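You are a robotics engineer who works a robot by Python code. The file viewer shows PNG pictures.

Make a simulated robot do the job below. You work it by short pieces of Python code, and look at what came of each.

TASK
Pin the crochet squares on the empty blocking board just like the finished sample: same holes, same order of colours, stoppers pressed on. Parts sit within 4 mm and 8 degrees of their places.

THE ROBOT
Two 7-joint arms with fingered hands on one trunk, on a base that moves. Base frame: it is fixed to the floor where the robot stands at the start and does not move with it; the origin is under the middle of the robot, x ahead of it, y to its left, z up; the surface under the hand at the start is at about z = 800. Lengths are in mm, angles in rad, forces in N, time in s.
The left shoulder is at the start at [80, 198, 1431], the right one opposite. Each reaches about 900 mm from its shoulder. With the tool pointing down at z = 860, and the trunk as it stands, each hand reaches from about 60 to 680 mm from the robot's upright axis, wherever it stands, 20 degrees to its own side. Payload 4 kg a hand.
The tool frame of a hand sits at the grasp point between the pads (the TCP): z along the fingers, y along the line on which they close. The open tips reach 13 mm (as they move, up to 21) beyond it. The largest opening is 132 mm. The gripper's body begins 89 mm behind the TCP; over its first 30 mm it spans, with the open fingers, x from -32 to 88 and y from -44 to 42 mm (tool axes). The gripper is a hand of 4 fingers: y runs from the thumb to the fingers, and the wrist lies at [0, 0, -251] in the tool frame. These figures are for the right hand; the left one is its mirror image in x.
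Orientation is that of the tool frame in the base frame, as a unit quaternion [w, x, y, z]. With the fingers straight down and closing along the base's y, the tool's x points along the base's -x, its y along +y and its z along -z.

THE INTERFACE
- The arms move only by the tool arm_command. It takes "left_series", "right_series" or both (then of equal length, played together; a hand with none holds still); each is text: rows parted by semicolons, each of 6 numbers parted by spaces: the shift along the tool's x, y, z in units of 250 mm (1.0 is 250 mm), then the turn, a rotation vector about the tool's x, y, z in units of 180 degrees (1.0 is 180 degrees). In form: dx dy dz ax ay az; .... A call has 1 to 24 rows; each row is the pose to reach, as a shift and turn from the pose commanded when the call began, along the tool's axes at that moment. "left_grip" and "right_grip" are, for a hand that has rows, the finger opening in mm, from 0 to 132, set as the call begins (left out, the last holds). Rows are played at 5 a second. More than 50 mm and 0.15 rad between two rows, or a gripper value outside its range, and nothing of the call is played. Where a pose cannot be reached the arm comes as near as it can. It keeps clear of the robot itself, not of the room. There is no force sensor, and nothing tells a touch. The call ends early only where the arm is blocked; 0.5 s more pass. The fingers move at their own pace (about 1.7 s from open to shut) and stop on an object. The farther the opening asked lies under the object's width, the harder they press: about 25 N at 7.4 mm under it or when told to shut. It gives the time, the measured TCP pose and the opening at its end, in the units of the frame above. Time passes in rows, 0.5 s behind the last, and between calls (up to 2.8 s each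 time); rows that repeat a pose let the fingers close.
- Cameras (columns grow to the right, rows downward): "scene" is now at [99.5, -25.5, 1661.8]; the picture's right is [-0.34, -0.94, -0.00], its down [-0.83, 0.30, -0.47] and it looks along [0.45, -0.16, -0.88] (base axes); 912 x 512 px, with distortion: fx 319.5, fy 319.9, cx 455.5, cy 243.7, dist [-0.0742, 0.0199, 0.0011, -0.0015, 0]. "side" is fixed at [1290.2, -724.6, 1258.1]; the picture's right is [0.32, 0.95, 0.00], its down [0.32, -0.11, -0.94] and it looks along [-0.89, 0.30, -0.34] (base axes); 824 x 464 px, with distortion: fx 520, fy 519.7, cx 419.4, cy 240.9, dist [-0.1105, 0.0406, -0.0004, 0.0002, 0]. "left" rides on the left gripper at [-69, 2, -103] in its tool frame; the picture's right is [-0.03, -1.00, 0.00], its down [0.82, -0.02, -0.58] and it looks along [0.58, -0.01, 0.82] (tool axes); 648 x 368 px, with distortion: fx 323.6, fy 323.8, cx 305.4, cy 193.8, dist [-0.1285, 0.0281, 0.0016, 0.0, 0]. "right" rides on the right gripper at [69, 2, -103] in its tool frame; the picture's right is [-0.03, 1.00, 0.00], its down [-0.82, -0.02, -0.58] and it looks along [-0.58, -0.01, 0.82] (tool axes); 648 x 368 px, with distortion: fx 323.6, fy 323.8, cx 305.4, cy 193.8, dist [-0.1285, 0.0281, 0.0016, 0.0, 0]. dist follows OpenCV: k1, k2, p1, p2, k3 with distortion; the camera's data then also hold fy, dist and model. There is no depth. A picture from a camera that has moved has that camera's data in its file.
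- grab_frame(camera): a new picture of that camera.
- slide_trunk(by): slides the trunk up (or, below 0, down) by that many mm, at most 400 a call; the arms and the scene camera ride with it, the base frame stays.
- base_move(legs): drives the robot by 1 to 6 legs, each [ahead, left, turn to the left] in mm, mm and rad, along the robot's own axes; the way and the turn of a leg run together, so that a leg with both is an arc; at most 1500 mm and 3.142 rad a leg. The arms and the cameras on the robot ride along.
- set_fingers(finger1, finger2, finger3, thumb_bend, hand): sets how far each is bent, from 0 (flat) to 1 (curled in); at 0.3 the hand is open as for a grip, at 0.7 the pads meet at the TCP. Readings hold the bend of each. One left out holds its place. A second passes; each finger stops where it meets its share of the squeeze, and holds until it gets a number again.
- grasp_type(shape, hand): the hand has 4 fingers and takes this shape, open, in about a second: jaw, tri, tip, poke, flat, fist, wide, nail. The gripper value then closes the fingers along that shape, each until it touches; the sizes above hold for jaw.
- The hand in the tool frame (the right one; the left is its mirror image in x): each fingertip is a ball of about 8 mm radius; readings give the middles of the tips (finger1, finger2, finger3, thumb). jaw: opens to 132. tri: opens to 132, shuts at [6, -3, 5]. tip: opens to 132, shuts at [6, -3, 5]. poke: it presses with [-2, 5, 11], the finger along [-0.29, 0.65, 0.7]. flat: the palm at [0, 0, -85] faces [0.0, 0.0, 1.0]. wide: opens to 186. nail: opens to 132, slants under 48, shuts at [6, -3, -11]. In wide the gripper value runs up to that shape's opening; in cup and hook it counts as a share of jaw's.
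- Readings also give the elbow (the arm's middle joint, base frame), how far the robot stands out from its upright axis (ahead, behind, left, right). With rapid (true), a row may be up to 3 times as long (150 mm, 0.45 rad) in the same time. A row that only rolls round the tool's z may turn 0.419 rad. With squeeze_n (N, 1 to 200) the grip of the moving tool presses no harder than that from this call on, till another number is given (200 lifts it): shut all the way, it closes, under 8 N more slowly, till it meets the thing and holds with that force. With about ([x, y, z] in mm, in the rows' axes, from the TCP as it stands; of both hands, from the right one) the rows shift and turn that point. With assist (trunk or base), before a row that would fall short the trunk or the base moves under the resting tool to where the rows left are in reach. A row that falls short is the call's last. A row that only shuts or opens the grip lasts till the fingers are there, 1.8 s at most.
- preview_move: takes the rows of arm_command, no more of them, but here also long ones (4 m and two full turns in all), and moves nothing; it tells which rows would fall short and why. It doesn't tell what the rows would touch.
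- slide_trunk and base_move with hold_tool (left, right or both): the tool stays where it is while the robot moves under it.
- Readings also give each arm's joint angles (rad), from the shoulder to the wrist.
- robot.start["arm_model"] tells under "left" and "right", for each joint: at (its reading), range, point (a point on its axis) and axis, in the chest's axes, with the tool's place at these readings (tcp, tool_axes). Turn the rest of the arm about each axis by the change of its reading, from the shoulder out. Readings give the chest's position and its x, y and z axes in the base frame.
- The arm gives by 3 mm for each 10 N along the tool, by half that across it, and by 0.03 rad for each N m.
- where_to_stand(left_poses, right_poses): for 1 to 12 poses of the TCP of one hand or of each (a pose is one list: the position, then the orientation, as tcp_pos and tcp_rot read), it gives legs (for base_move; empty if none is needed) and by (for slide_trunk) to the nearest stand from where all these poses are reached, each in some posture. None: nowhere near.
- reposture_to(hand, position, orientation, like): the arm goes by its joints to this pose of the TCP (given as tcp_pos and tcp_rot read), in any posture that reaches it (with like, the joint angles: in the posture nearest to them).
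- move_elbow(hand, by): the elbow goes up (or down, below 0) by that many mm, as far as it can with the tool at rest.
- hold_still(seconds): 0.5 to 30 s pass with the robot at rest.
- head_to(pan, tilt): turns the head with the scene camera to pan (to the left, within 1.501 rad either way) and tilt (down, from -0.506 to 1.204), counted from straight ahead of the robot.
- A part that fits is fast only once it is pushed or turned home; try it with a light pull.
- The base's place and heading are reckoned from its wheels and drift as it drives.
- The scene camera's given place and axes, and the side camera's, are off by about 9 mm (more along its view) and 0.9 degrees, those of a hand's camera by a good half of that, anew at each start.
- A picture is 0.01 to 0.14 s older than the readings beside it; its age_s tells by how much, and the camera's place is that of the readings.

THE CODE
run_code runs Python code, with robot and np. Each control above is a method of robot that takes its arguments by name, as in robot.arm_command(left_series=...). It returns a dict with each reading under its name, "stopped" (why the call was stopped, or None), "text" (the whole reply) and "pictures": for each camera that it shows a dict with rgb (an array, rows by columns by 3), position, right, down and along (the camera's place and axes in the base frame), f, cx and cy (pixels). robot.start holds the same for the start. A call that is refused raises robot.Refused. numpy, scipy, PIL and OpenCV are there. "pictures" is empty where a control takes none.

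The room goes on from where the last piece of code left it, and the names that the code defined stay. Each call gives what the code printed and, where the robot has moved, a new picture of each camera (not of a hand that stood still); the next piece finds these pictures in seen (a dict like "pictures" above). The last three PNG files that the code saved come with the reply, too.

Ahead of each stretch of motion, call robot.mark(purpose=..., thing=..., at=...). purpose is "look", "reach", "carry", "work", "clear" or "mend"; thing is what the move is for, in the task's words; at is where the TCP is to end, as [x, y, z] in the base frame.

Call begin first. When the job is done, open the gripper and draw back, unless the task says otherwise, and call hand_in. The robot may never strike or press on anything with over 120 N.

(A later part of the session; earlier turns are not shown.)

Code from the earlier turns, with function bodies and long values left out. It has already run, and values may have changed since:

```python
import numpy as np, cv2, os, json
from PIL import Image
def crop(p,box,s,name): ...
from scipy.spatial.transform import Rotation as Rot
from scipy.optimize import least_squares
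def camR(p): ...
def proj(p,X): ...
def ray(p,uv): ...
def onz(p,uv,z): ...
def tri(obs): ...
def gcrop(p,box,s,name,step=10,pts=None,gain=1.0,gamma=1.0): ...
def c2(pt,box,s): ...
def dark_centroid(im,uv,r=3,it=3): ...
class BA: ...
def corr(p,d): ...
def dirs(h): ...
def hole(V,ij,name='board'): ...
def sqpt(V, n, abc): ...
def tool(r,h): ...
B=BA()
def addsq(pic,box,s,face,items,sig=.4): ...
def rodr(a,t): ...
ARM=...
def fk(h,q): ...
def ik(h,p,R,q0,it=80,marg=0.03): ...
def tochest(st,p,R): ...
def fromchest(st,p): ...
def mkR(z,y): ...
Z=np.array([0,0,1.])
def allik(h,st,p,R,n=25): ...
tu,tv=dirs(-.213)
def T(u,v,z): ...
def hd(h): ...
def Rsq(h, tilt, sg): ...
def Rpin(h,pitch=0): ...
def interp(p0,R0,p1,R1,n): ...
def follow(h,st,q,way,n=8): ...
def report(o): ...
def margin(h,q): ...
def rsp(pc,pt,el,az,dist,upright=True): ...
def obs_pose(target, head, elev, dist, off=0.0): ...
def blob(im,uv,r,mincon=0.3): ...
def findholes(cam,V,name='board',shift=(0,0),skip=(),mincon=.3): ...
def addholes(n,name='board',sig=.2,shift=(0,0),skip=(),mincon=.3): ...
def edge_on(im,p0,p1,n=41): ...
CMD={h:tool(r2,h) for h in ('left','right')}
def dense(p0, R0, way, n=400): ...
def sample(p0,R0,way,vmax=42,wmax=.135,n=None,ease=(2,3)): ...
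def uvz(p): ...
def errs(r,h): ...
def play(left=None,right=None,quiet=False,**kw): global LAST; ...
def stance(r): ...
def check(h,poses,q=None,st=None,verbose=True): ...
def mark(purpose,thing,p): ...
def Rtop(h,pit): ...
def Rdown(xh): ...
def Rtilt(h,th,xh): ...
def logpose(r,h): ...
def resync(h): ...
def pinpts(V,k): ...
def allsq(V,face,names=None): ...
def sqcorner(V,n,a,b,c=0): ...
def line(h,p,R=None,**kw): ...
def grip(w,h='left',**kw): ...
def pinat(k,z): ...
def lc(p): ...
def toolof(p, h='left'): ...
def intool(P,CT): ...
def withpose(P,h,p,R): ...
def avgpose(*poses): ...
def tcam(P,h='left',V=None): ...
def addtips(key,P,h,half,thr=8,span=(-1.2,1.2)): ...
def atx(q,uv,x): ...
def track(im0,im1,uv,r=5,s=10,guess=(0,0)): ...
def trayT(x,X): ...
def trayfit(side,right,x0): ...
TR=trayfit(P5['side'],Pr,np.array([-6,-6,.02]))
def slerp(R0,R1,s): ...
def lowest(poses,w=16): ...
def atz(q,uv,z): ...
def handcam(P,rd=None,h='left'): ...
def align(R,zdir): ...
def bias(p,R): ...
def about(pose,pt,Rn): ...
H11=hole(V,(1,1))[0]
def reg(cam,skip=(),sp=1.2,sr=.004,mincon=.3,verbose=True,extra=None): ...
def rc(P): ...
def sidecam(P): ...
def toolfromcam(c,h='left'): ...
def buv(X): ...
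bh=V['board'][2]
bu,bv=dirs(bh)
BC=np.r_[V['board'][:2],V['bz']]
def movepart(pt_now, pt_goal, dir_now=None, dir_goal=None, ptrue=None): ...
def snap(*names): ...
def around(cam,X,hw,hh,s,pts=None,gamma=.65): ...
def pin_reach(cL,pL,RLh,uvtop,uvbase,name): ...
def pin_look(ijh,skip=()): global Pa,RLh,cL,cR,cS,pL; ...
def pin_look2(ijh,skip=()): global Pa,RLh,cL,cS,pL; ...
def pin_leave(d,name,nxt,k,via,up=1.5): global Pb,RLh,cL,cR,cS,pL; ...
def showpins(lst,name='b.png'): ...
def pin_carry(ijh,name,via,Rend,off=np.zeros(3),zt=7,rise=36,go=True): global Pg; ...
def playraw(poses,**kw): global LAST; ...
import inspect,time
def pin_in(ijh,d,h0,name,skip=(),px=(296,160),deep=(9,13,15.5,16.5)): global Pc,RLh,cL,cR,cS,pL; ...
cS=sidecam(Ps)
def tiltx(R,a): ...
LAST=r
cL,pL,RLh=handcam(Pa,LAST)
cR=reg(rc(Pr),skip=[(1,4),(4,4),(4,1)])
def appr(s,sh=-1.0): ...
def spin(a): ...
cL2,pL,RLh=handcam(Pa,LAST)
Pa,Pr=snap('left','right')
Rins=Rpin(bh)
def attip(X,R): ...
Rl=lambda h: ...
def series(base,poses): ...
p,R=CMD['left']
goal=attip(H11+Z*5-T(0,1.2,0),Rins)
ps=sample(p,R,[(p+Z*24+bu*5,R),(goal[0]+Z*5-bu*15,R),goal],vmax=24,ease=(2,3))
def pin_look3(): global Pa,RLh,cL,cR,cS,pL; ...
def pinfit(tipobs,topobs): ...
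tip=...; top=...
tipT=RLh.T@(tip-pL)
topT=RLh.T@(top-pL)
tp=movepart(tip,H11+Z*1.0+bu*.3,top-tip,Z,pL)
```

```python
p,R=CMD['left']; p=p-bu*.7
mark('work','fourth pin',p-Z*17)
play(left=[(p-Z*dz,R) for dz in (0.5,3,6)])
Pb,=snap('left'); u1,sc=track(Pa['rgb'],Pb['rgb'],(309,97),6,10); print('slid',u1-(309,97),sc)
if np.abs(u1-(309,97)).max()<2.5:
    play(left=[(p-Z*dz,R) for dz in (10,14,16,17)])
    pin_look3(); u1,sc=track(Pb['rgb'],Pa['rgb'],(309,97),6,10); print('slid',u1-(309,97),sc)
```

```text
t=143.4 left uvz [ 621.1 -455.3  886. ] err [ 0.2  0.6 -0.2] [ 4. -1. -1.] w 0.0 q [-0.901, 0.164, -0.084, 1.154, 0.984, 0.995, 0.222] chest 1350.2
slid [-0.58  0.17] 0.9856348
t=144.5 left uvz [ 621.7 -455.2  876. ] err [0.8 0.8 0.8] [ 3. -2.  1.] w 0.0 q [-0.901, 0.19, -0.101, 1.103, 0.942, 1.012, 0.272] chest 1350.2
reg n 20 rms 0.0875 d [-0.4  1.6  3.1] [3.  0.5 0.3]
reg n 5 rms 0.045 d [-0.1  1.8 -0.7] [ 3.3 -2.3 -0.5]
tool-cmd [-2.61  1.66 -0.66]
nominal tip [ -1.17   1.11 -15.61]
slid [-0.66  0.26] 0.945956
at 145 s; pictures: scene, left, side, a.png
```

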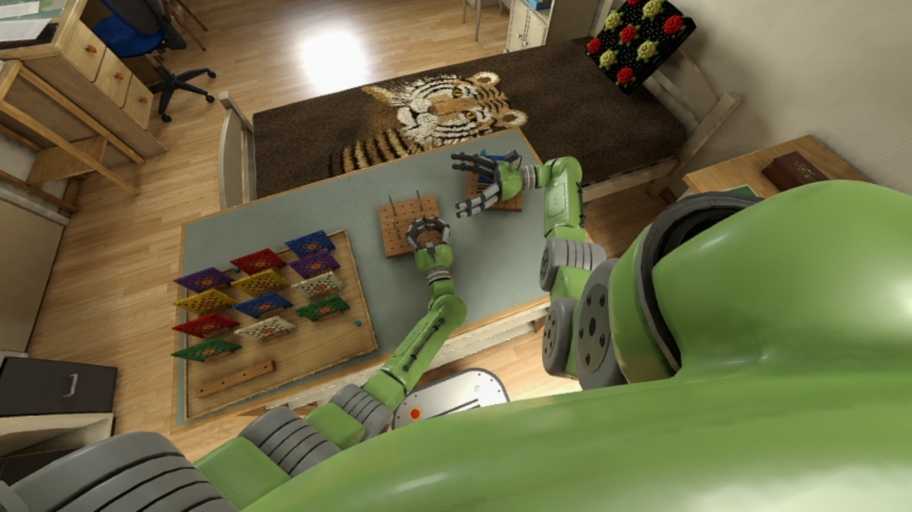

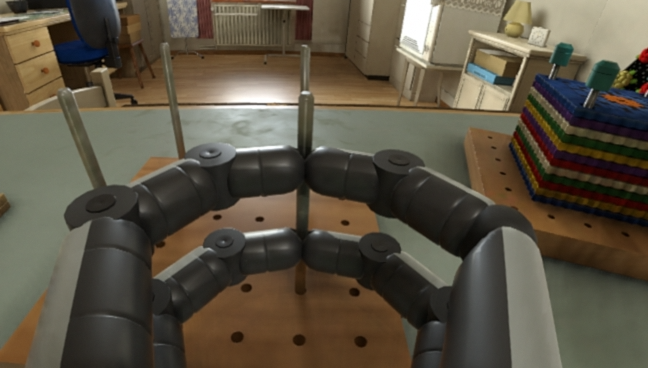

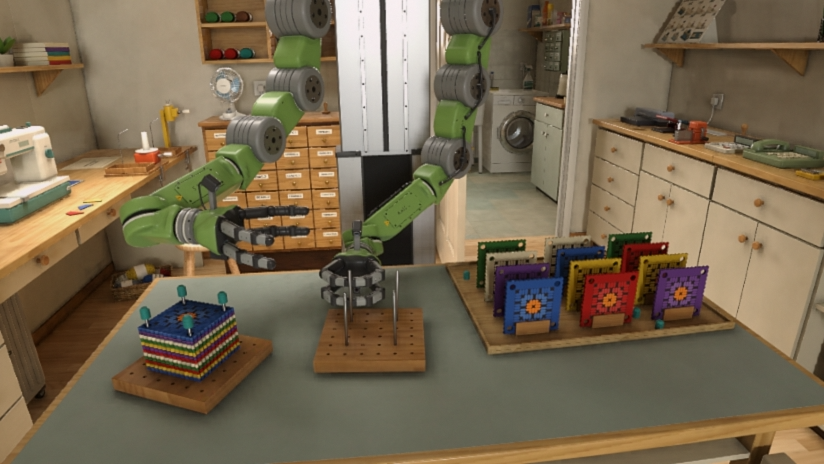

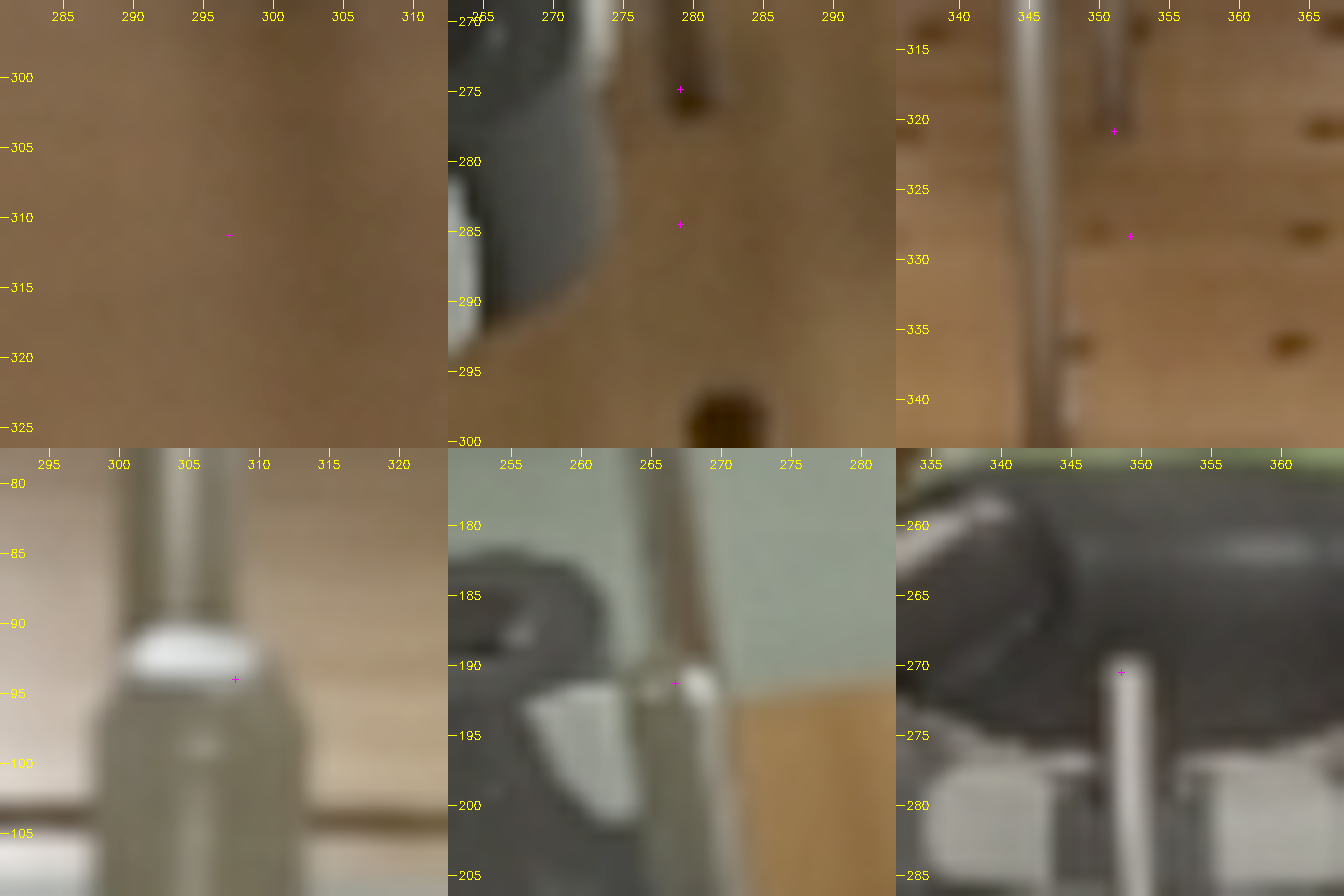

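```python
X,e=tri([(cR,(266.5,190.8)),(cS,(349.0,269.6)),(cL,(305.5,92.3))]); print(buv(X)-buv(H11),e)
p,R=CMD['left']; lean=(buv(X)-buv(H11))[:2]; d=np.clip(np.array([1,2.])-lean,-2,2)*.6; p=p+bu*d[0]+bv*d[1]; print(d)
mark('clear','fourth pin',p-bu*45+Z*12)
play(left=[(p,R)])
r=play(left=[(p,R),(p,R),(p-bu*4,R),(p-bu*16+Z*2,R),(p-bu*34+Z*7,R),(p-bu*48+Z*14,R)],left_grip=16,squeeze_n=20)
PINS=[(1,1),(1,4),(4,4),(4,1)]
Pa,Pr,Ps=snap('left','right','side'); cR=reg(rc(Pr),skip=PINS); cS=sidecam(Ps); cL=reg(lc(Pa),skip=PINS)
Image.fromarray(np.vstack([np.hstack([around(c,hole(B.val,q)[0]+Z*94.5,10,10,14,[hole(B.val,q)[0]+Z*94.5]) for q in PINS]) for c in (cR,cS,cL)])).save('b.png')
```

```text
[-1.95  1.47 95.48] [array([-0.5, -0.8]), array([-0. ,  0.4]), array([ 0.9, -0.4])]
[1.2  0.32]
t=145.6 left uvz [ 621.2 -454.8  874.7] err [-0.9  1.  -0.5] [ 1. -1. -1.] w 0.0 q [-0.897, 0.187, -0.101, 1.107, 0.946, 1.005, 0.272] chest 1350.2
t=148.3 left uvz [ 572.9 -450.2  890.1] err [-1.4  0.7  0.9] [ 1.  1. -1.] w 14.6 q [-1.004, 0.038, -0.052, 1.283, 1.037, 1.094, 0.112] chest 1350.5
reg n 26 rms 0.0975 d [-0.7  1.5  3. ] [ 3.2 -0.4  0.6]
reg n 4 rms 0.065 d [-0.1  1.4 -0.6] [ 2.2 -1.9  0.7]
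at 148 s; pictures: scene, left, side, b.png
```

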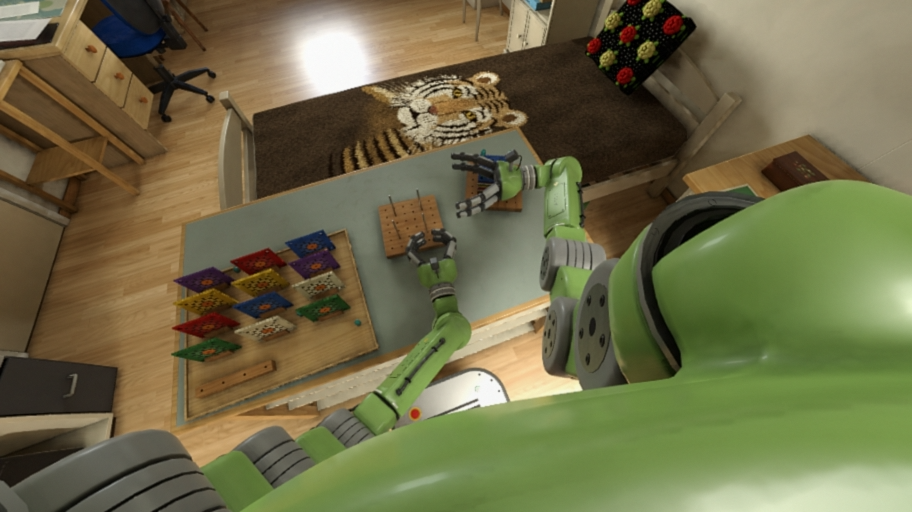

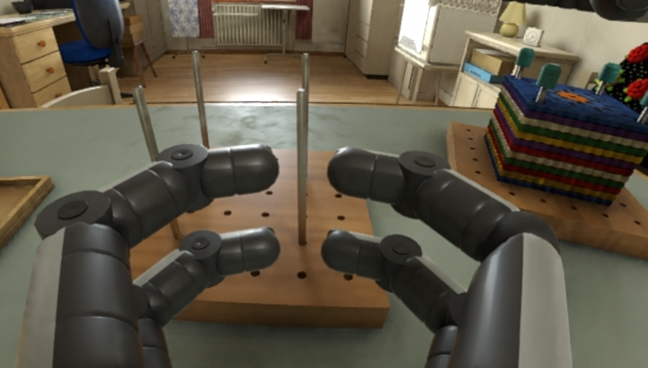

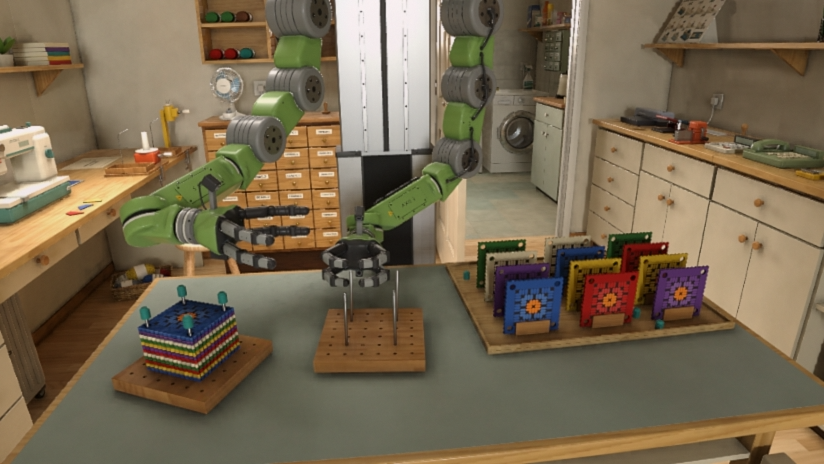

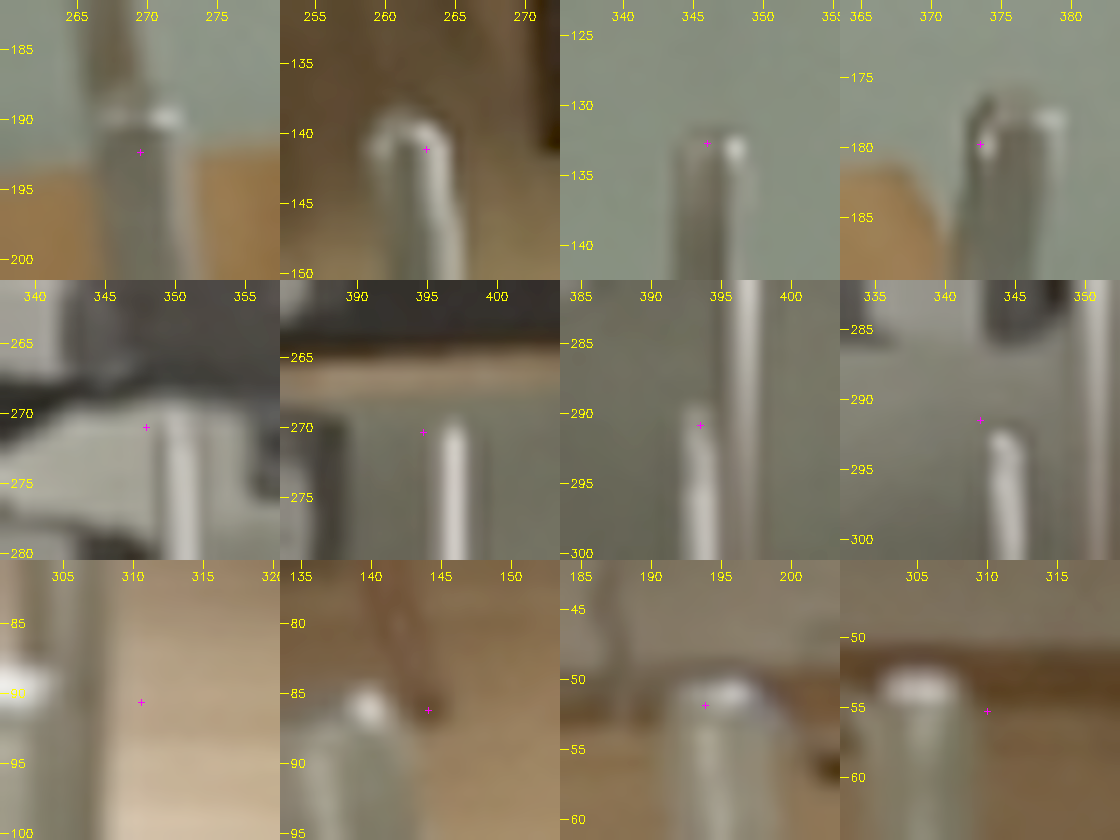

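```python
picks={(1,1):[(269.3,189.6),(350.3,270.3),(300.8,89.4)],(1,4):[(261.5,139.3),(397.0,270.0),(138.2,85.8)],(4,4):[(346.2,132.3),(393.3,290.3),(195.0,50.8)],(4,1):[(376.1,177.4),(344.1,292.2),(305.3,53.4)]}
HO=np.array([hole(B.val,q)[0] for q in PINS]); TOPS=[]
for q,h in zip(PINS,HO):
    X,e=tri(list(zip((cR,cS,cL),picks[q]))); X2,e2=tri(list(zip((cR,cS),picks[q][:2]))); print(q,(buv(X)-buv(h)).round(1),e,(buv(X2)-buv(h)).round(1)); TOPS.append(X)
TOPS=np.array(TOPS)
from scipy.optimize import minimize
HB=np.array([[-39,-39],[-39,39],[39,39],[39,-39.]])
print((HO-BC)@np.c_[bu,bv])
def bestfit(L):
    # L: leans (4x2, board axes); pose of a square (du,dv,turn) that leaves the widest margin
    f=lambda x:np.linalg.norm(L-x[:2]-x[2]/55*np.c_[-HB[:,1],HB[:,0]],axis=1)
    s=minimize(lambda x:(f(x)**10).sum()**.1,np.r_[L.mean(0),0],method='Nelder-Mead'); return np.r_[s.x[:2],s.x[2]/55],f(s.x)
L=(TOPS-HO)@np.c_[bu,bv]; print(bestfit(L))
for c in range(3):
    for r_ in range(4):
        X=trayT(TR,sqpt(B.val,f'sq{c}{r_}',[(0,0,0)]))[0]; print(c,r_,uvz(X).round(1),np.degrees(B.val[f'sq{c}{r_}'][2:]+[TR[2]+.213,0]).round(1))
```

```text
(1, 1) [-0.2  4.  95. ] [array([-0.5, -1. ]), array([0.1, 0.4]), array([ 1.2, -0. ])] [-0.2  3.5 95.1]
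(1, 4) [-0.8  3.2 94.9] [array([ 0.3, -0. ]), array([-0.4, -0. ]), array([-1.5,  0.2])] [-1.2  3.8 94.7]
(4, 4) [-0.  -0.6 95.3] [array([-0., -0.]), array([-0.2,  0.1]), array([-0.4, -0.1])] [-0.1 -0.4 95.3]
(4, 1) [ 3.   2.9 94.8] [array([ 0. , -0.4]), array([0.1, 0. ]), array([0.5, 0.4])] [ 2.9  2.6 94.7]
[[-38.99 -38.99]
 [-38.99  38.99]
 [ 38.99  38.99]
 [ 38.99 -38.99]]
(array([ 0.84,  1.81, -0.  ]), array([2.33, 2.19, 2.55, 2.5 ]))
0 0 [ 480.2 -154.3  855.2] [2.3 0.7]
0 1 [ 542.2 -152.6  855.2] [1.8 0.4]
0 2 [ 604.8 -151.5  855.2] [1.3 0.3]
0 3 [ 667.  -149.8  855.2] [0.9 0. ]
1 0 [477.4 -14.  855.2] [ 1.5 -0. ]
1 1 [539.5 -12.5 855.2] [2.1 0.1]
1 2 [601.  -10.9 855.2] [1.8 0.2]
1 3 [663.6  -9.5 855.2] [1.6 0. ]
2 0 [474.  125.6 855.2] [ 1.3 -0. ]
2 1 [535.6 126.9 855.2] [1.4 0.2]
2 2 [597.7 128.9 855.2] [ 2.  -0.1]
2 3 [660.2 130.4 855.2] [ 1.6 -0.4]
at 148 s; pictures: none, as the robot has not moved
```

```python
SQ={}
for c in range(3):
    for r_ in range(4):
        n=f'{c}{r_}'; X=trayT(TR,sqpt(B.val,'sq'+n,[(0,0,0)]))[0]; SQ[n]=(X,B.val['sq'+n][2]+TR[2],B.val['sq'+n][3])
LEFT=set(SQ); NST=0
def fingerpts(w,shape='jaw'):
    y=(w+16)/2; sl=np.radians(np.interp(w,[0,26,97,132],[57,50,28,15])); out=[]
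    tip=np.array([y,5.]); dip=tip+20.3*np.array([np.sin(sl),-np.cos(sl)]); mcp=np.array([28,-92.])
    # knuckle between: 34.4 from the DIP, about 50 from the root
    d=np.linalg.norm(mcp-dip); a=(34.4**2-52**2+d*d)/(2*d); h=np.sqrt(max(34.4**2-a*a,0)); e=(mcp-dip)/d; pip=dip+a*e+h*np.array([-e[1],e[0]])*np.sign(-e[1])
    for a_,b_,r_,n in ((tip,dip,8.5,3),(dip,pip,9.5,3),(pip,mcp,11,4)):
        for f in np.linspace(0,1,n): 
            q=a_+(b_-a_)*f
            for sx in(-18,18):
                for sy in(-1,1): out.append([sx,sy*q[0],q[1],r_])
    return np.array(out)
BODY=np.array([[sx*15,sy*24,z,22] for sx in(-1,1) for sy in(-1,1) for z in(-108,-125)]+[[0,0,z,42] for z in(-150,-180,-210,-251)]+[[-72,sy,z,20] for sy in(-6,8) for z in(-112,-125)])
def boxd(P,c,R,h): 
    q=np.abs((P-c)@R)-h; return np.linalg.norm(np.maximum(q,0),axis=1)+np.minimum(q.max(1),0)
def headR(h): u,v=dirs(h); return np.c_[u,v,Z]
def obstacles(skip=()):
    ob={}
    for n in LEFT:
        if n not in skip: ob['sq'+n]=(SQ[n][0],headR(SQ[n][1]),np.array([3,48.5,48.5]))
    for n in SQ:
        if n not in skip: ob['hold'+n]=(SQ[n][0]*[1,1,0]+Z*815.5,headR(SQ[n][1]),np.array([10,30,9.5]))
    if 'pins' not in skip:
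        for q,h in zip(PINS,HO): ob['pin%d%d'%q]=(h+Z*47.5,headR(bh),np.array([5,5,47.5]))
    if 'stack' not in skip and NST: ob['stack']=(BC+Z*3*NST,headR(bh),np.array([50,50,3*NST]))
    ob['board']=(BC-Z*10,headR(bh),np.array([82,82,10.])); ob['table']=(T(337+400,-300,780),headR(-.213),np.array([400,700,20.]))
    ob['tray']=(T(530,-10,807),headR(-.19),np.array([185,240,8.]))
    if 'right' not in skip:
        pr,Rr=CMD['right']; ob['right']=(pr+Rr@[0,0,-60],Rr,np.array([30,85,75.]))
    return ob
def clear(poses,w,skip=(),held=None,q=None,st=None,show=False):
    ob=obstacles(skip); S=np.vstack([fingerpts(w),BODY]+([held] if held is not None else [])); o=check('left',poses,q=q,st=st,verbose=False); st_=stance(LAST) if st is None else st; worst={}
    for i,((p,R),oo) in enumerate(zip(poses,o)):
        J=fromchest(st_,fk('left',oo[2])[2]); arm=np.array([np.r_[J[3]+(J[5]-J[3])*f,45] for f in np.linspace(0,1,7)])
        P=np.vstack([S[:,:3]@R.T+p,arm[:,:3]]); rad=np.r_[S[:,3],arm[:,3]]
        ds={k:(boxd(P,*b)-rad).min() for k,b in ob.items()}; k=min(ds,key=ds.get)
        for kk,v in ds.items():
            if v<worst.get(kk,(1e9,))[0]: worst[kk]=(round(v,1),i)
        if show: print(i,uvz(p).round(0),k,round(ds[k],1),'e',round(oo[0],1),'dq',round(oo[1],2),oo[2])
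    print('rows',len(poses),'ik',round(max(x[0] for x in o),1),'dq',round(max(x[1] for x in o),2),sorted([(v,k) for k,v in worst.items()])[:4])
    return o
def heldsq(d=11):
    g=np.linspace(-46,46,5); return np.array([[a,0,53.5-d+b,3.5] for a in g for b in g])
def prev(poses):
    k=max(1,-(-len(poses)//23)); t=robot.preview_move(left_series=series(CMD['left'],poses[k-1::k]+([poses[-1]] if len(poses)%k else [])))['text']; ok=t.startswith('every')
    if not ok: print(t[:400])
    return ok
def grasppose(n,d=11):
    X,h,ln=SQ[n]; return X+Z*(48.5-d+5),Rsq(h,0,-1)
print(fingerpts(4)[::4].round(1))
p0,R0=CMD['left']; pg,Rg=grasppose('11')
way=[(T(548,-420,935),slerp(R0,Rg,.1)),(T(535,-250,985),slerp(R0,Rg,.6)),(T(539,-40,965),Rg),(pg+Z*28,Rg)]
ps=sample(p0,R0,way,vmax=46,wmax=.142); o=clear(ps,26,show=True); print(prev(ps))
```

```text
[[-18.  -10.    5.    8.5]
 [-18.  -18.4  -0.7   8.5]
 [-18.  -26.8  -6.4   8.5]
 [-18.  -26.8  -6.4   9.5]
 [-18.  -29.9 -23.3   9.5]
 [-18.  -32.9 -40.2   9.5]
 [-18.  -32.9 -40.2  11. ]
 [-18.  -31.3 -57.5  11. ]
 [-18.  -29.6 -74.7  11. ]
 [-18.  -28.  -92.   11. ]]
0 [ 567. -441.  902.] pin11 31.9 e 0.0 dq 0.11 [-1.02 -0.01 -0.02  1.37  1.15  1.13  0.01]
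1 [ 557. -420.  921.] pin11 43.4 e 0.0 dq 0.16 [-1.05 -0.09  0.05  1.52  1.31  1.23 -0.15]
2 [ 551. -399.  934.] pin11 54.7 e 0.0 dq 0.12 [-1.05 -0.15  0.1   1.63  1.42  1.34 -0.27]
3 [ 547. -378.  944.] pin14 64.0 e 0.0 dq 0.11 [-1.03 -0.19  0.15  1.72  1.5   1.45 -0.37]
4 [ 544. -358.  953.] pin14 65.8 e 0.0 dq 0.11 [-1.   -0.22  0.2   1.79  1.57  1.57 -0.46]
5 [ 542. -337.  959.] pin14 71.3 e 0.0 dq 0.11 [-0.95 -0.24  0.24  1.86  1.63  1.68 -0.54]
6 [ 540. -316.  965.] pin14 79.9 e 0.0 dq 0.11 [-0.88 -0.25  0.29  1.91  1.68  1.79 -0.63]
7 [ 539. -293.  970.] sq00 82.9 e 0.0 dq 0.12 [-0.8  -0.26  0.33  1.95  1.72  1.91 -0.71]
8 [ 538. -268.  974.] sq00 69.6 e 0.0 dq 0.12 [-0.7  -0.26  0.38  1.98  1.76  2.03 -0.81]
9 [ 537. -242.  976.] sq00 58.9 e 0.0 dq 0.13 [-0.59 -0.27  0.43  1.99  1.79  2.16 -0.91]
10 [ 537. -215.  978.] sq00 53.6 e 0.0 dq 0.13 [-0.46 -0.26  0.49  1.98  1.81  2.29 -1.02]
11 [ 537. -185.  978.] sq01 53.5 e 0.0 dq 0.14 [-0.32 -0.25  0.55  1.94  1.83  2.43 -1.14]
12 [ 537. -154.  976.] sq01 53.8 e 0.0 dq 0.15 [-0.17 -0.24  0.62  1.87  1.82  2.57 -1.26]
13 [ 537. -121.  972.] sq01 52.4 e 0.0 dq 0.14 [-0.03 -0.22  0.71  1.75  1.8   2.71 -1.39]
14 [538. -86. 966.] sq01 48.3 e 0.0 dq 0.16 [ 0.11 -0.2   0.79  1.59  1.79  2.82 -1.51]
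15 [539. -47. 952.] sq11 38.3 e 0.0 dq 0.2 [ 0.25 -0.15  0.86  1.4   1.85  2.83 -1.53]
16 [539. -22. 937.] sq11 24.4 e 0.0 dq 0.08 [ 0.32 -0.08  0.78  1.35  1.89  2.8  -1.53]
17 [540. -13. 926.] sq11 16.3 e 0.0 dq 0.07 [ 0.34 -0.04  0.71  1.36  1.94  2.76 -1.51]
rows 18 ik 0.0 dq 0.2 [((np.float64(16.3), 17), 'sq11'), ((np.float64(27.6), 17), 'sq12'), ((np.float64(28.0), 17), 'sq10'), ((np.float64(31.9), 0), 'pin11')]
True
at 148 s; pictures: scene, side
```

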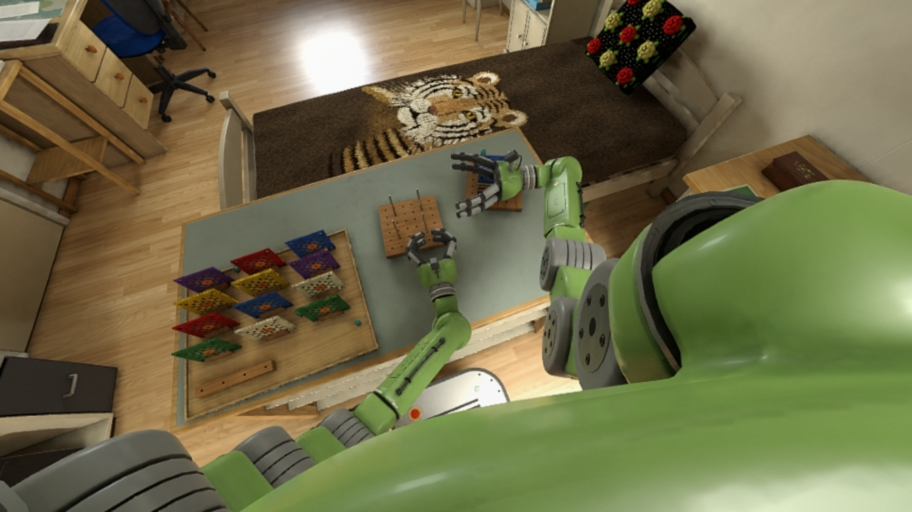

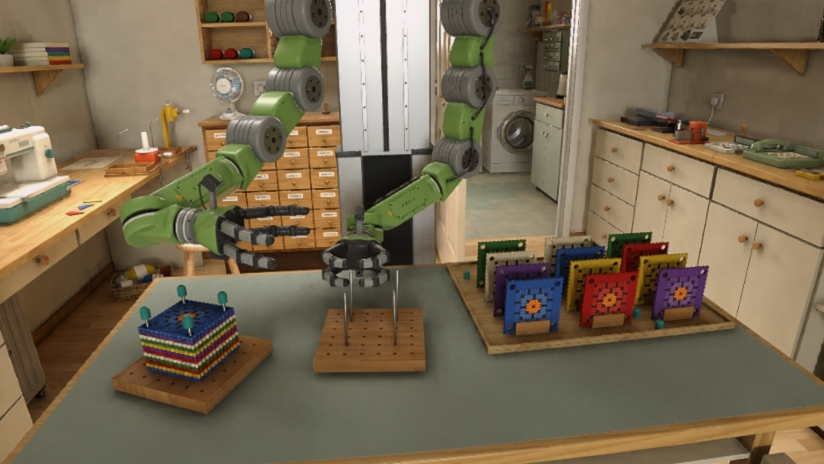

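```python
way=[(T(548,-420,932),slerp(R0,Rg,.1)),(T(535,-250,965),slerp(R0,Rg,.6)),(T(539,-40,952),Rg),(pg+Z*36,Rg),(pg,Rg)]
OFF=T(0,1.5,-.5)
ps=sample(p0,R0,[(p-OFF,R) for p,R in way],vmax=44,wmax=.142,ease=(2,4)); o=clear(ps,26); print(prev(ps))
mark('reach','blue square',pg)
LAST=robot.grasp_type(shape='jaw',hand='left')
r=play(left=ps,left_grip=26,squeeze_n=18); print(r['left_fingertips'])
def sqmodel(n):
    X,h,ln=SQ[n]; u,v=dirs(h); return X,u,v
def graspview(n):
    global cL,pL,RLh,cS,Pa
    Pa,Ps=snap('left','side'); cL,pL,RLh=handcam(Pa,LAST); cS=sidecam(Ps); X,u,v=sqmodel(n)
    pts=np.array([X+a*48.5*v+48.5*Z+c*3*u for a in(1,0,-1) for c in(1,-1)])
    print('square in tool',(RLh.T@(X-pL)).round(1))
    a=gcrop(cL,(235,30,375,330),3,None,20,gamma=.65,pts=proj(cL,pts))
    b=around(cS,X+Z*50,45,45,10,[X+a*48.5*v+48.5*Z for a in(1,0,-1)]+[pL+RLh@[sx,-21,5] for sx in(-18,18)])
    Image.fromarray(np.hstack([a,b])).save('a.png')
graspview('11')
```

```text
rows 19 ik 0.1 dq 0.24 [((np.float64(9.4), 17), 'sq11'), ((np.float64(12.5), 18), 'sq12'), ((np.float64(13.0), 18), 'sq10'), ((np.float64(31.9), 0), 'pin11')]
True
t=154.2 left uvz [538.2 -13.  899.4] err [-1.3  1.   1.2] [ 0. -3.  2.] w 26.9 q [0.344, 0.049, 0.429, 1.511, 2.054, 2.63, -1.398] chest 1359.9
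[[-18.7, 20.8, 4.7], [17.7, 21.2, 4.8], [18.8, -21.2, 4.3], [-17.8, -21.2, 5.1]]
square in tool [-0.1 -1.1 44. ]
at 154 s; pictures: scene, left, side, a.png
```

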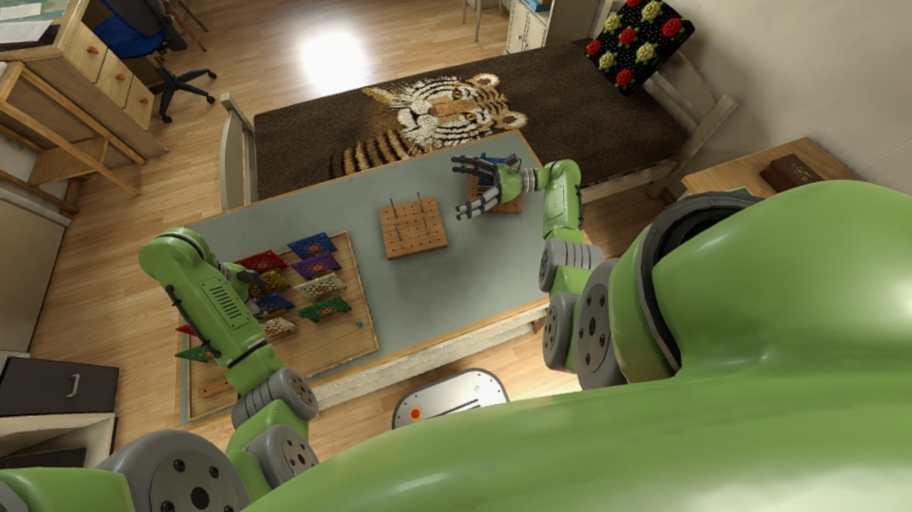

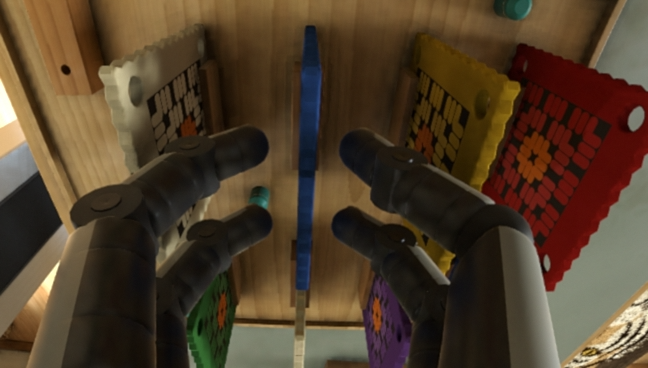

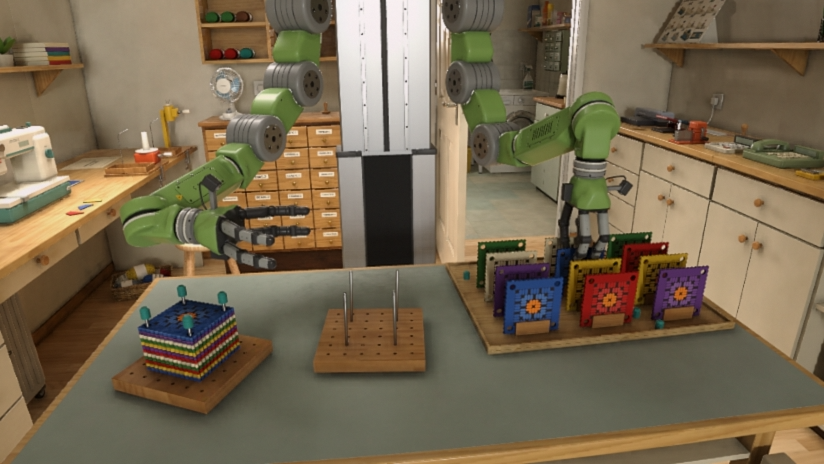

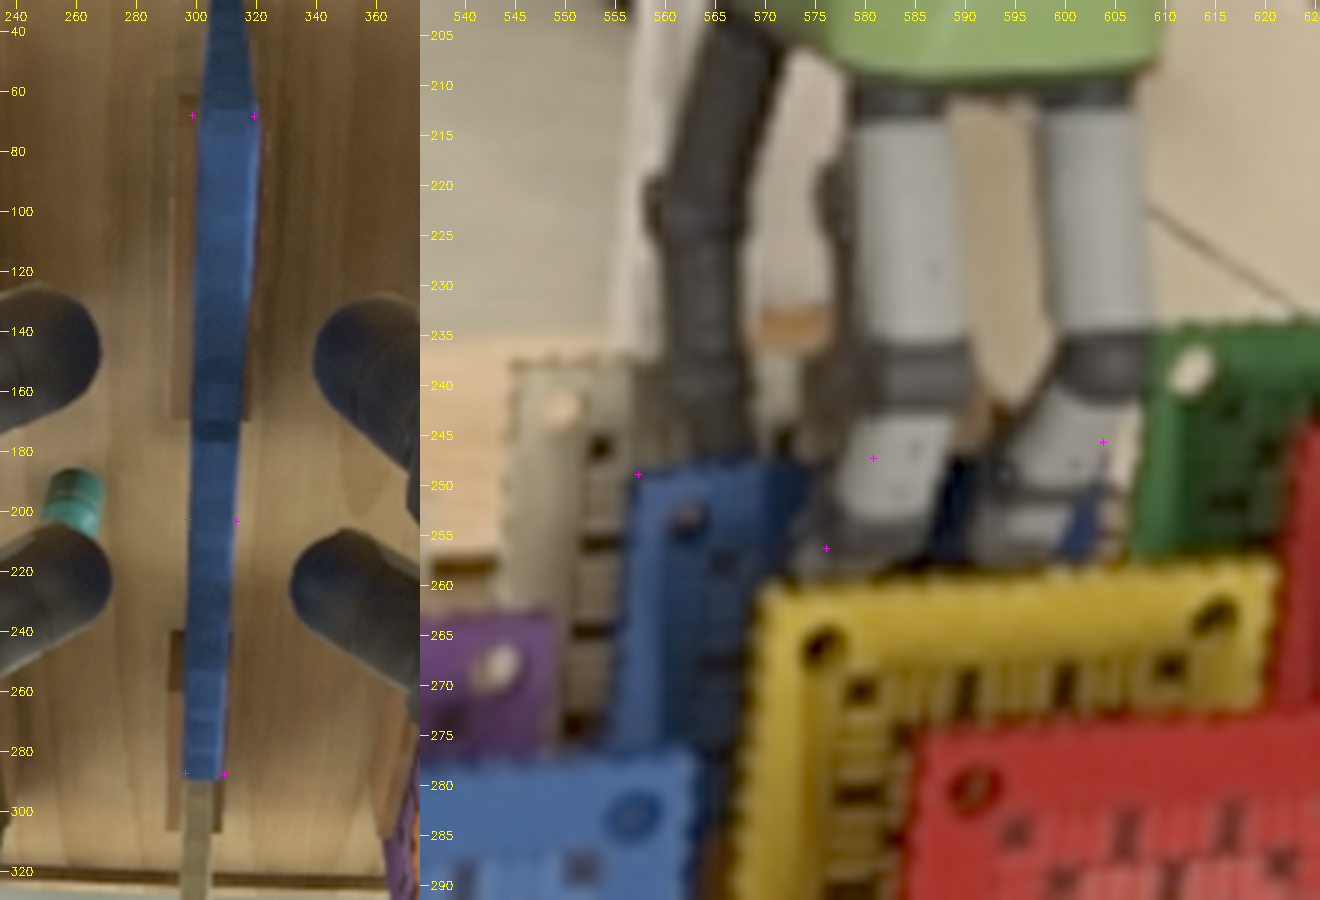

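```python
Q0=np.array([[0,0,1],[-1,0,0],[0,-1,0.]])   # tool axes -> square axes (ahead, left, up)
INH=[np.array([0,0,43.5]),Q0.copy()]
def sqR(yaw=0,pitch=0,roll=0): # pitch>0: far side down; roll>0: left side up
    return headR(bh+yaw)@Rot.from_euler('yx',[pitch,roll]).as_matrix()
def toolfor(Cs,Rs): R=Rs@INH[1]; return Cs-R@INH[0],R
def sqof(p,R): return p+R@INH[0],R@INH[1].T
def sqpose(du,dv,h,yaw=0,pitch=0,roll=0): return BC+bu*du+bv*dv+Z*h,sqR(yaw,pitch,roll)
HB3=np.c_[HB,np.zeros(4)]
def carrypath(n,goal):
    p0,R0=CMD['left']; pg,Rg=goal; u0,v0,_=uvz(p0); h=SQ[n][1]
    Ra=Rsq(h,np.radians(14),-1); Rb=slerp(Ra,Rg,.45); Rc=slerp(Ra,Rg,.9)
    vb=max(v0-90,-330) if v0<-100 else v0-60
    way=[(p0+Z*46,R0),(T(u0-8,v0-3,985),Ra),(T(min(u0-22,570),vb,1000),Rb),(T(555,min(-270,vb-60),975),Rc),(pg+Z*22+tv*25-tu*6,Rg),(pg,Rg)]
    return sample(p0,R0,way,vmax=44,wmax=.14,ease=(3,4))
goal=toolfor(*sqpose(1.5,1.2,95+3+3.4+7,pitch=np.radians(5)))
ps=carrypath('11',goal); o=clear(ps,4,skip=['11'],held=heldsq(),show=True); print(prev(ps))
low=[toolfor(*sqpose(0,0,h,pitch=np.radians(pt))) for h,pt in ((80,5),(50,8),(30,10),(25,10))]
o=clear(low,4,skip=['11','pins'],held=heldsq(),show=True,q=o[-1][2])
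```

```text
0 [539. -14. 912.] tray 5.0 e 0.0 dq 0.07 [ 0.34  0.04  0.48  1.49  2.    2.7  -1.45]
1 [538. -14. 940.] tray 32.6 e 0.0 dq 0.13 [ 0.34 -0.02  0.61  1.49  1.9   2.81 -1.56]
2 [534. -16. 970.] sq01 38.6 e 0.1 dq 0.16 [ 0.37 -0.09  0.64  1.65  1.95  2.81 -1.55]
3 [531. -24. 982.] sq01 33.2 e 0.1 dq 0.24 [ 0.39 -0.1   0.49  1.89  2.12  2.69 -1.44]
4 [527. -36. 989.] sq01 27.2 e 0.1 dq 0.22 [ 0.4  -0.12  0.34  2.1   2.34  2.49 -1.27]
5 [524. -49. 993.] sq12 27.2 e 0.0 dq 0.24 [ 0.41 -0.17  0.22  2.26  2.56  2.25 -1.11]
6 [523. -68. 995.] sq12 25.7 e 0.0 dq 0.28 [ 0.4  -0.25  0.13  2.37  2.76  1.97 -0.95]
7 [524. -94. 995.] sq12 27.4 e 10.8 dq 0.26 [ 0.28 -0.24 -0.11  2.54  2.83  1.71 -0.76]
8 [ 529. -128.  992.] sq02 32.9 e 18.9 dq 0.37 [ 0.08 -0.36 -0.12  2.54  2.83  1.34 -0.47]
9 [ 536. -169.  988.] sq02 38.3 e 10.2 dq 0.38 [-0.08 -0.41 -0.21  2.51  2.83  0.97 -0.19]
10 [ 544. -209.  983.] sq02 45.2 e 0.0 dq 0.29 [-0.23 -0.4  -0.25  2.43  2.71  0.72  0.09]
11 [ 554. -249.  977.] sq01 47.7 e 0.0 dq 0.46 [-0.43 -0.35 -0.27  2.32  2.3   0.63  0.55]
12 [ 566. -288.  972.] pin14 49.5 e 0.0 dq 0.36 [-0.58 -0.27 -0.27  2.19  1.95  0.66  0.9 ]
13 [ 582. -326.  965.] pin14 38.6 e 0.1 dq 0.23 [-0.68 -0.17 -0.28  2.06  1.72  0.71  1.09]
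14 [ 599. -363.  958.] pin14 26.7 e 0.0 dq 0.15 [-0.75 -0.06 -0.28  1.91  1.57  0.76  1.21]
15 [ 610. -390.  948.] pin14 9.4 e 0.0 dq 0.12 [-0.79  0.03 -0.29  1.79  1.47  0.8   1.31]
16 [ 616. -407.  939.] pin14 0.7 e 0.0 dq 0.09 [-0.81  0.09 -0.3   1.7   1.4   0.82  1.38]
17 [ 618. -415.  932.] pin14 6.3 e 0.0 dq 0.05 [-0.83  0.12 -0.31  1.65  1.37  0.84  1.41]
rows 18 ik 18.9 dq 0.46 [((np.float64(0.7), 16), 'pin14'), ((np.float64(5.0), 0), 'tray'), ((np.float64(6.3), 17), 'pin41'), ((np.float64(6.8), 17), 'pin44')]
left hand would fall short: row 8, 9, 10, 11, 12, 13, 14, 15 (row 8: joint 4, 5 at its end (1 is at the shoulder); short by 9.0 mm and 0.052 rad; another posture of the arm reaches the last pose; with assist the robot looks for a place from which the rows are in reach)
left fingertips at the last pose, as now bent (base frame): [[525.0, -519.0, 911.0], [514.0, -553.0, 911.0], [517.0, -554.0, 953.0
False
0 [ 617. -416.  904.] board 43.7 e 0.0 dq 0.15 [-0.83  0.15 -0.33  1.54  1.25  0.85  1.56]
1 [ 617. -416.  876.] board 18.6 e 0.0 dq 0.07 [-0.83  0.18 -0.34  1.48  1.27  0.84  1.58]
2 [ 617. -416.  858.] board 2.6 e 0.0 dq 0.05 [-0.83  0.2  -0.35  1.43  1.28  0.82  1.6 ]
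3 [ 617. -416.  853.] board -2.3 e 0.0 dq 0.03 [-0.83  0.21 -0.36  1.4   1.26  0.83  1.63]
rows 4 ik 0.0 dq 0.15 [((np.float64(-2.3), 3), 'board'), ((np.float64(16.3), 3), 'table'), ((np.float64(76.2), 3), 'tray'), ((np.float64(78.9), 0), 'right')]
at 154 s; pictures: scene, side
```

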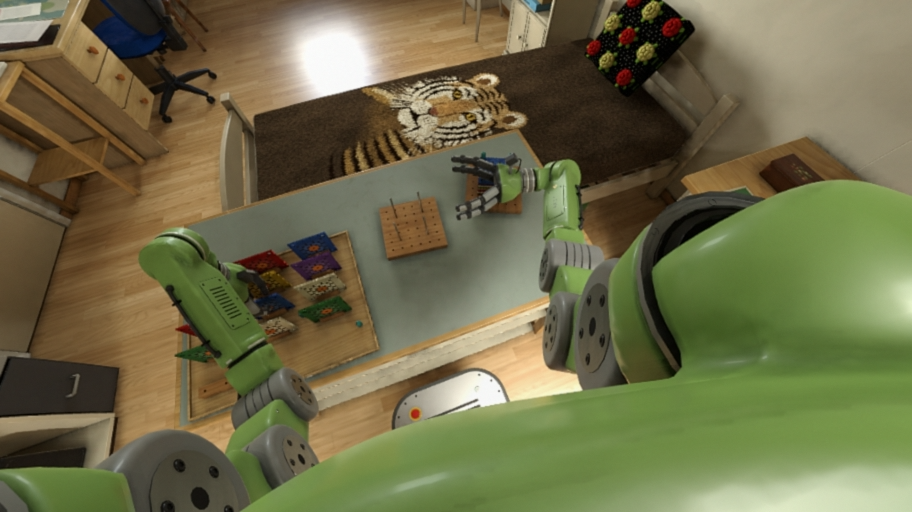

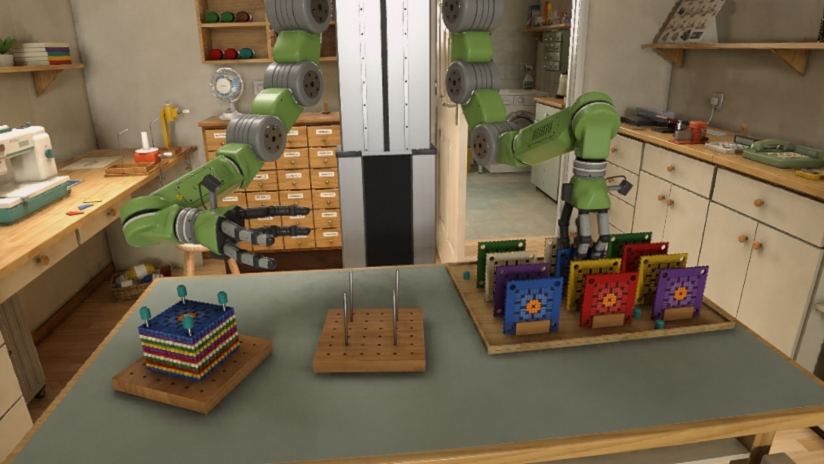

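```python
def pathcost(p0,R0,way,w,skip,held,q0,st,need=14,slack=None,n=16):
    P,Q=dense(p0,R0,way,n=120)
    d=np.maximum(np.linalg.norm(np.diff(P,axis=0),axis=1)/44,(Q[1:]*Q[:-1].inv()).magnitude()/.14); s=np.r_[0,np.cumsum(d+1e-9)]
    idx=np.searchsorted(s,np.linspace(0,s[-1],2*n+1)[1:]).clip(0,119); Rm=Q.as_matrix()
    ob=obstacles(skip); S=np.vstack([fingerpts(w),BODY]+([held] if held is not None else [])); cost=s[-1]+.004*np.linalg.norm(np.diff(P,axis=0),axis=1).sum(); q=np.array(q0); rg=ARM['left']['rg']
    W=np.einsum('kij,nj->kni',Rm[idx],S[:,:3])+P[idx][:,None]; rad=S[:,3]
    ends=np.minimum(s[idx],s[-1]-s[idx])
    for k,b in ob.items():
        dd=(boxd(W.reshape(-1,3),*b).reshape(len(idx),-1)-rad).min(1)
        if k in('tray',) or k.startswith('hold'): continue
        nd=np.minimum(need,4+ends*9)
        cost+=.03*(np.maximum(nd-dd,0)**2).sum()
    for i in idx[1::2]:
        q2,e=ik('left',*tochest(st,P[i],Rm[i]),q,25); m=np.minimum(q2-rg[:,0],rg[:,1]-q2)
        cost+=e*300*.8+60*(np.maximum(.12-m,0)**2).sum()+30*np.maximum(np.abs(q2-q).max()*n/max(s[-1],n)-.26,0)**2; q=q2
    return cost
def search(f,x0,sc,it=25,pop=14,seed=0):
    rs=np.random.RandomState(seed); x=np.array(x0,float); sc=np.array(sc,float); best=(f(x),x.copy()); sg=1.
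    for k in range(it):
        X=x+rs.randn(pop,len(x))*sc*sg; c=np.array([f(y) for y in X]); o=c.argsort()
        if c[o[0]]<best[0]: best=(c[o[0]],X[o[0]].copy())
        x=(X[o[:4]].T@[.4,.3,.2,.1])*.8+best[1]*.2; sg*=.93
    return best
def carryway(x,p0,R0,goal):
    pg,Rg=goal; u0,v0,_=uvz(p0)
    return [(p0+Z*max(x[0],44),R0),(T(u0+x[1],v0+x[2],x[3]),Rsq(-.19+x[5],x[4],-1)),(T(x[6],x[7],x[8]),Rsq(-.25+x[10],x[9],-1)),(pg-bu*x[11]+bv*x[12]+Z*x[13],Rsq(bh,x[14],-1)),(pg,Rg)]
def plancarry(n,goal,x0=None,it=22):
    p0,R0=CMD['left']; u0,v0,_=uvz(p0); st=stance(LAST); q0=LAST['left_joint angles']
    if x0 is None: x0=[55,-5,-15,1000,.3,0,min(u0,560),(v0-416)/2,1000,.8,0,30,10,25,1.4]
    f=lambda x:pathcost(p0,R0,carryway(x,p0,R0,goal),4,[n],heldsq(),q0,st)
    c,x=search(f,x0,[8,10,15,8,.08,.05,15,25,10,.1,.06,8,10,8,.05],it=it); print('cost',round(c,1),x.round(2).tolist())
    return sample(p0,R0,carryway(x,p0,R0,goal),vmax=44,wmax=.14,ease=(3,4)),x
t0=time.time(); ps,xc=plancarry('11',goal); print(time.time()-t0); o=clear(ps,4,skip=['11'],held=heldsq(),show=True); print(prev(ps))
```

```text
cost 13.7 [38.27, 16.33, -63.24, 963.94, 0.31, -0.05, 520.48, -213.29, 1008.81, 0.73, 0.01, 30.49, 11.09, 11.67, 1.39]
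14.859960794448853
0 [540. -15. 913.] tray 5.6 e 0.0 dq 0.07 [ 0.34  0.04  0.48  1.49  2.    2.7  -1.45]
1 [542. -25. 939.] sq01 29.2 e 0.0 dq 0.1 [ 0.32 -0.02  0.58  1.53  1.94  2.78 -1.51]
2 [549. -54. 956.] sq01 14.3 e 0.1 dq 0.22 [ 0.27 -0.04  0.48  1.75  2.07  2.68 -1.37]
3 [549. -88. 967.] sq12 17.0 e 0.1 dq 0.22 [ 0.2  -0.09  0.36  1.97  2.23  2.5  -1.17]
4 [ 542. -128.  981.] sq02 14.7 e 0.0 dq 0.23 [ 0.09 -0.16  0.28  2.17  2.35  2.31 -0.94]
5 [ 534. -169.  992.] sq02 19.3 e 0.0 dq 0.25 [-0.06 -0.24  0.21  2.32  2.42  2.09 -0.69]
6 [ 533. -211.  995.] sq02 23.9 e 0.0 dq 0.29 [-0.24 -0.3   0.12  2.39  2.44  1.8  -0.4 ]
7 [ 539. -252.  991.] sq02 28.0 e 0.0 dq 0.3 [-0.43 -0.31  0.03  2.38  2.39  1.53 -0.1 ]
8 [ 549. -292.  981.] pin14 32.3 e 0.0 dq 0.3 [-0.59 -0.29 -0.04  2.3   2.28  1.29  0.2 ]
9 [ 564. -330.  968.] pin14 16.7 e 0.0 dq 0.31 [-0.72 -0.23 -0.1   2.17  2.11  1.09  0.51]
10 [ 581. -368.  954.] pin14 20.8 e 0.0 dq 0.33 [-0.8  -0.13 -0.16  1.99  1.87  0.95  0.84]
11 [ 596. -394.  944.] pin44 14.2 e 0.0 dq 0.27 [-0.83 -0.03 -0.21  1.82  1.64  0.88  1.11]
12 [ 610. -409.  936.] pin14 5.7 e 0.1 dq 0.2 [-0.83  0.04 -0.23  1.69  1.46  0.85  1.31]
13 [ 618. -415.  932.] pin14 6.3 e 0.0 dq 0.1 [-0.83  0.08 -0.24  1.62  1.37  0.84  1.41]
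rows 14 ik 0.1 dq 0.33 [((np.float64(5.6), 0), 'tray'), ((np.float64(5.7), 12), 'pin14'), ((np.float64(6.3), 13), 'pin41'), ((np.float64(6.8), 13), 'pin44')]
True
at 154 s; pictures: scene, side
```

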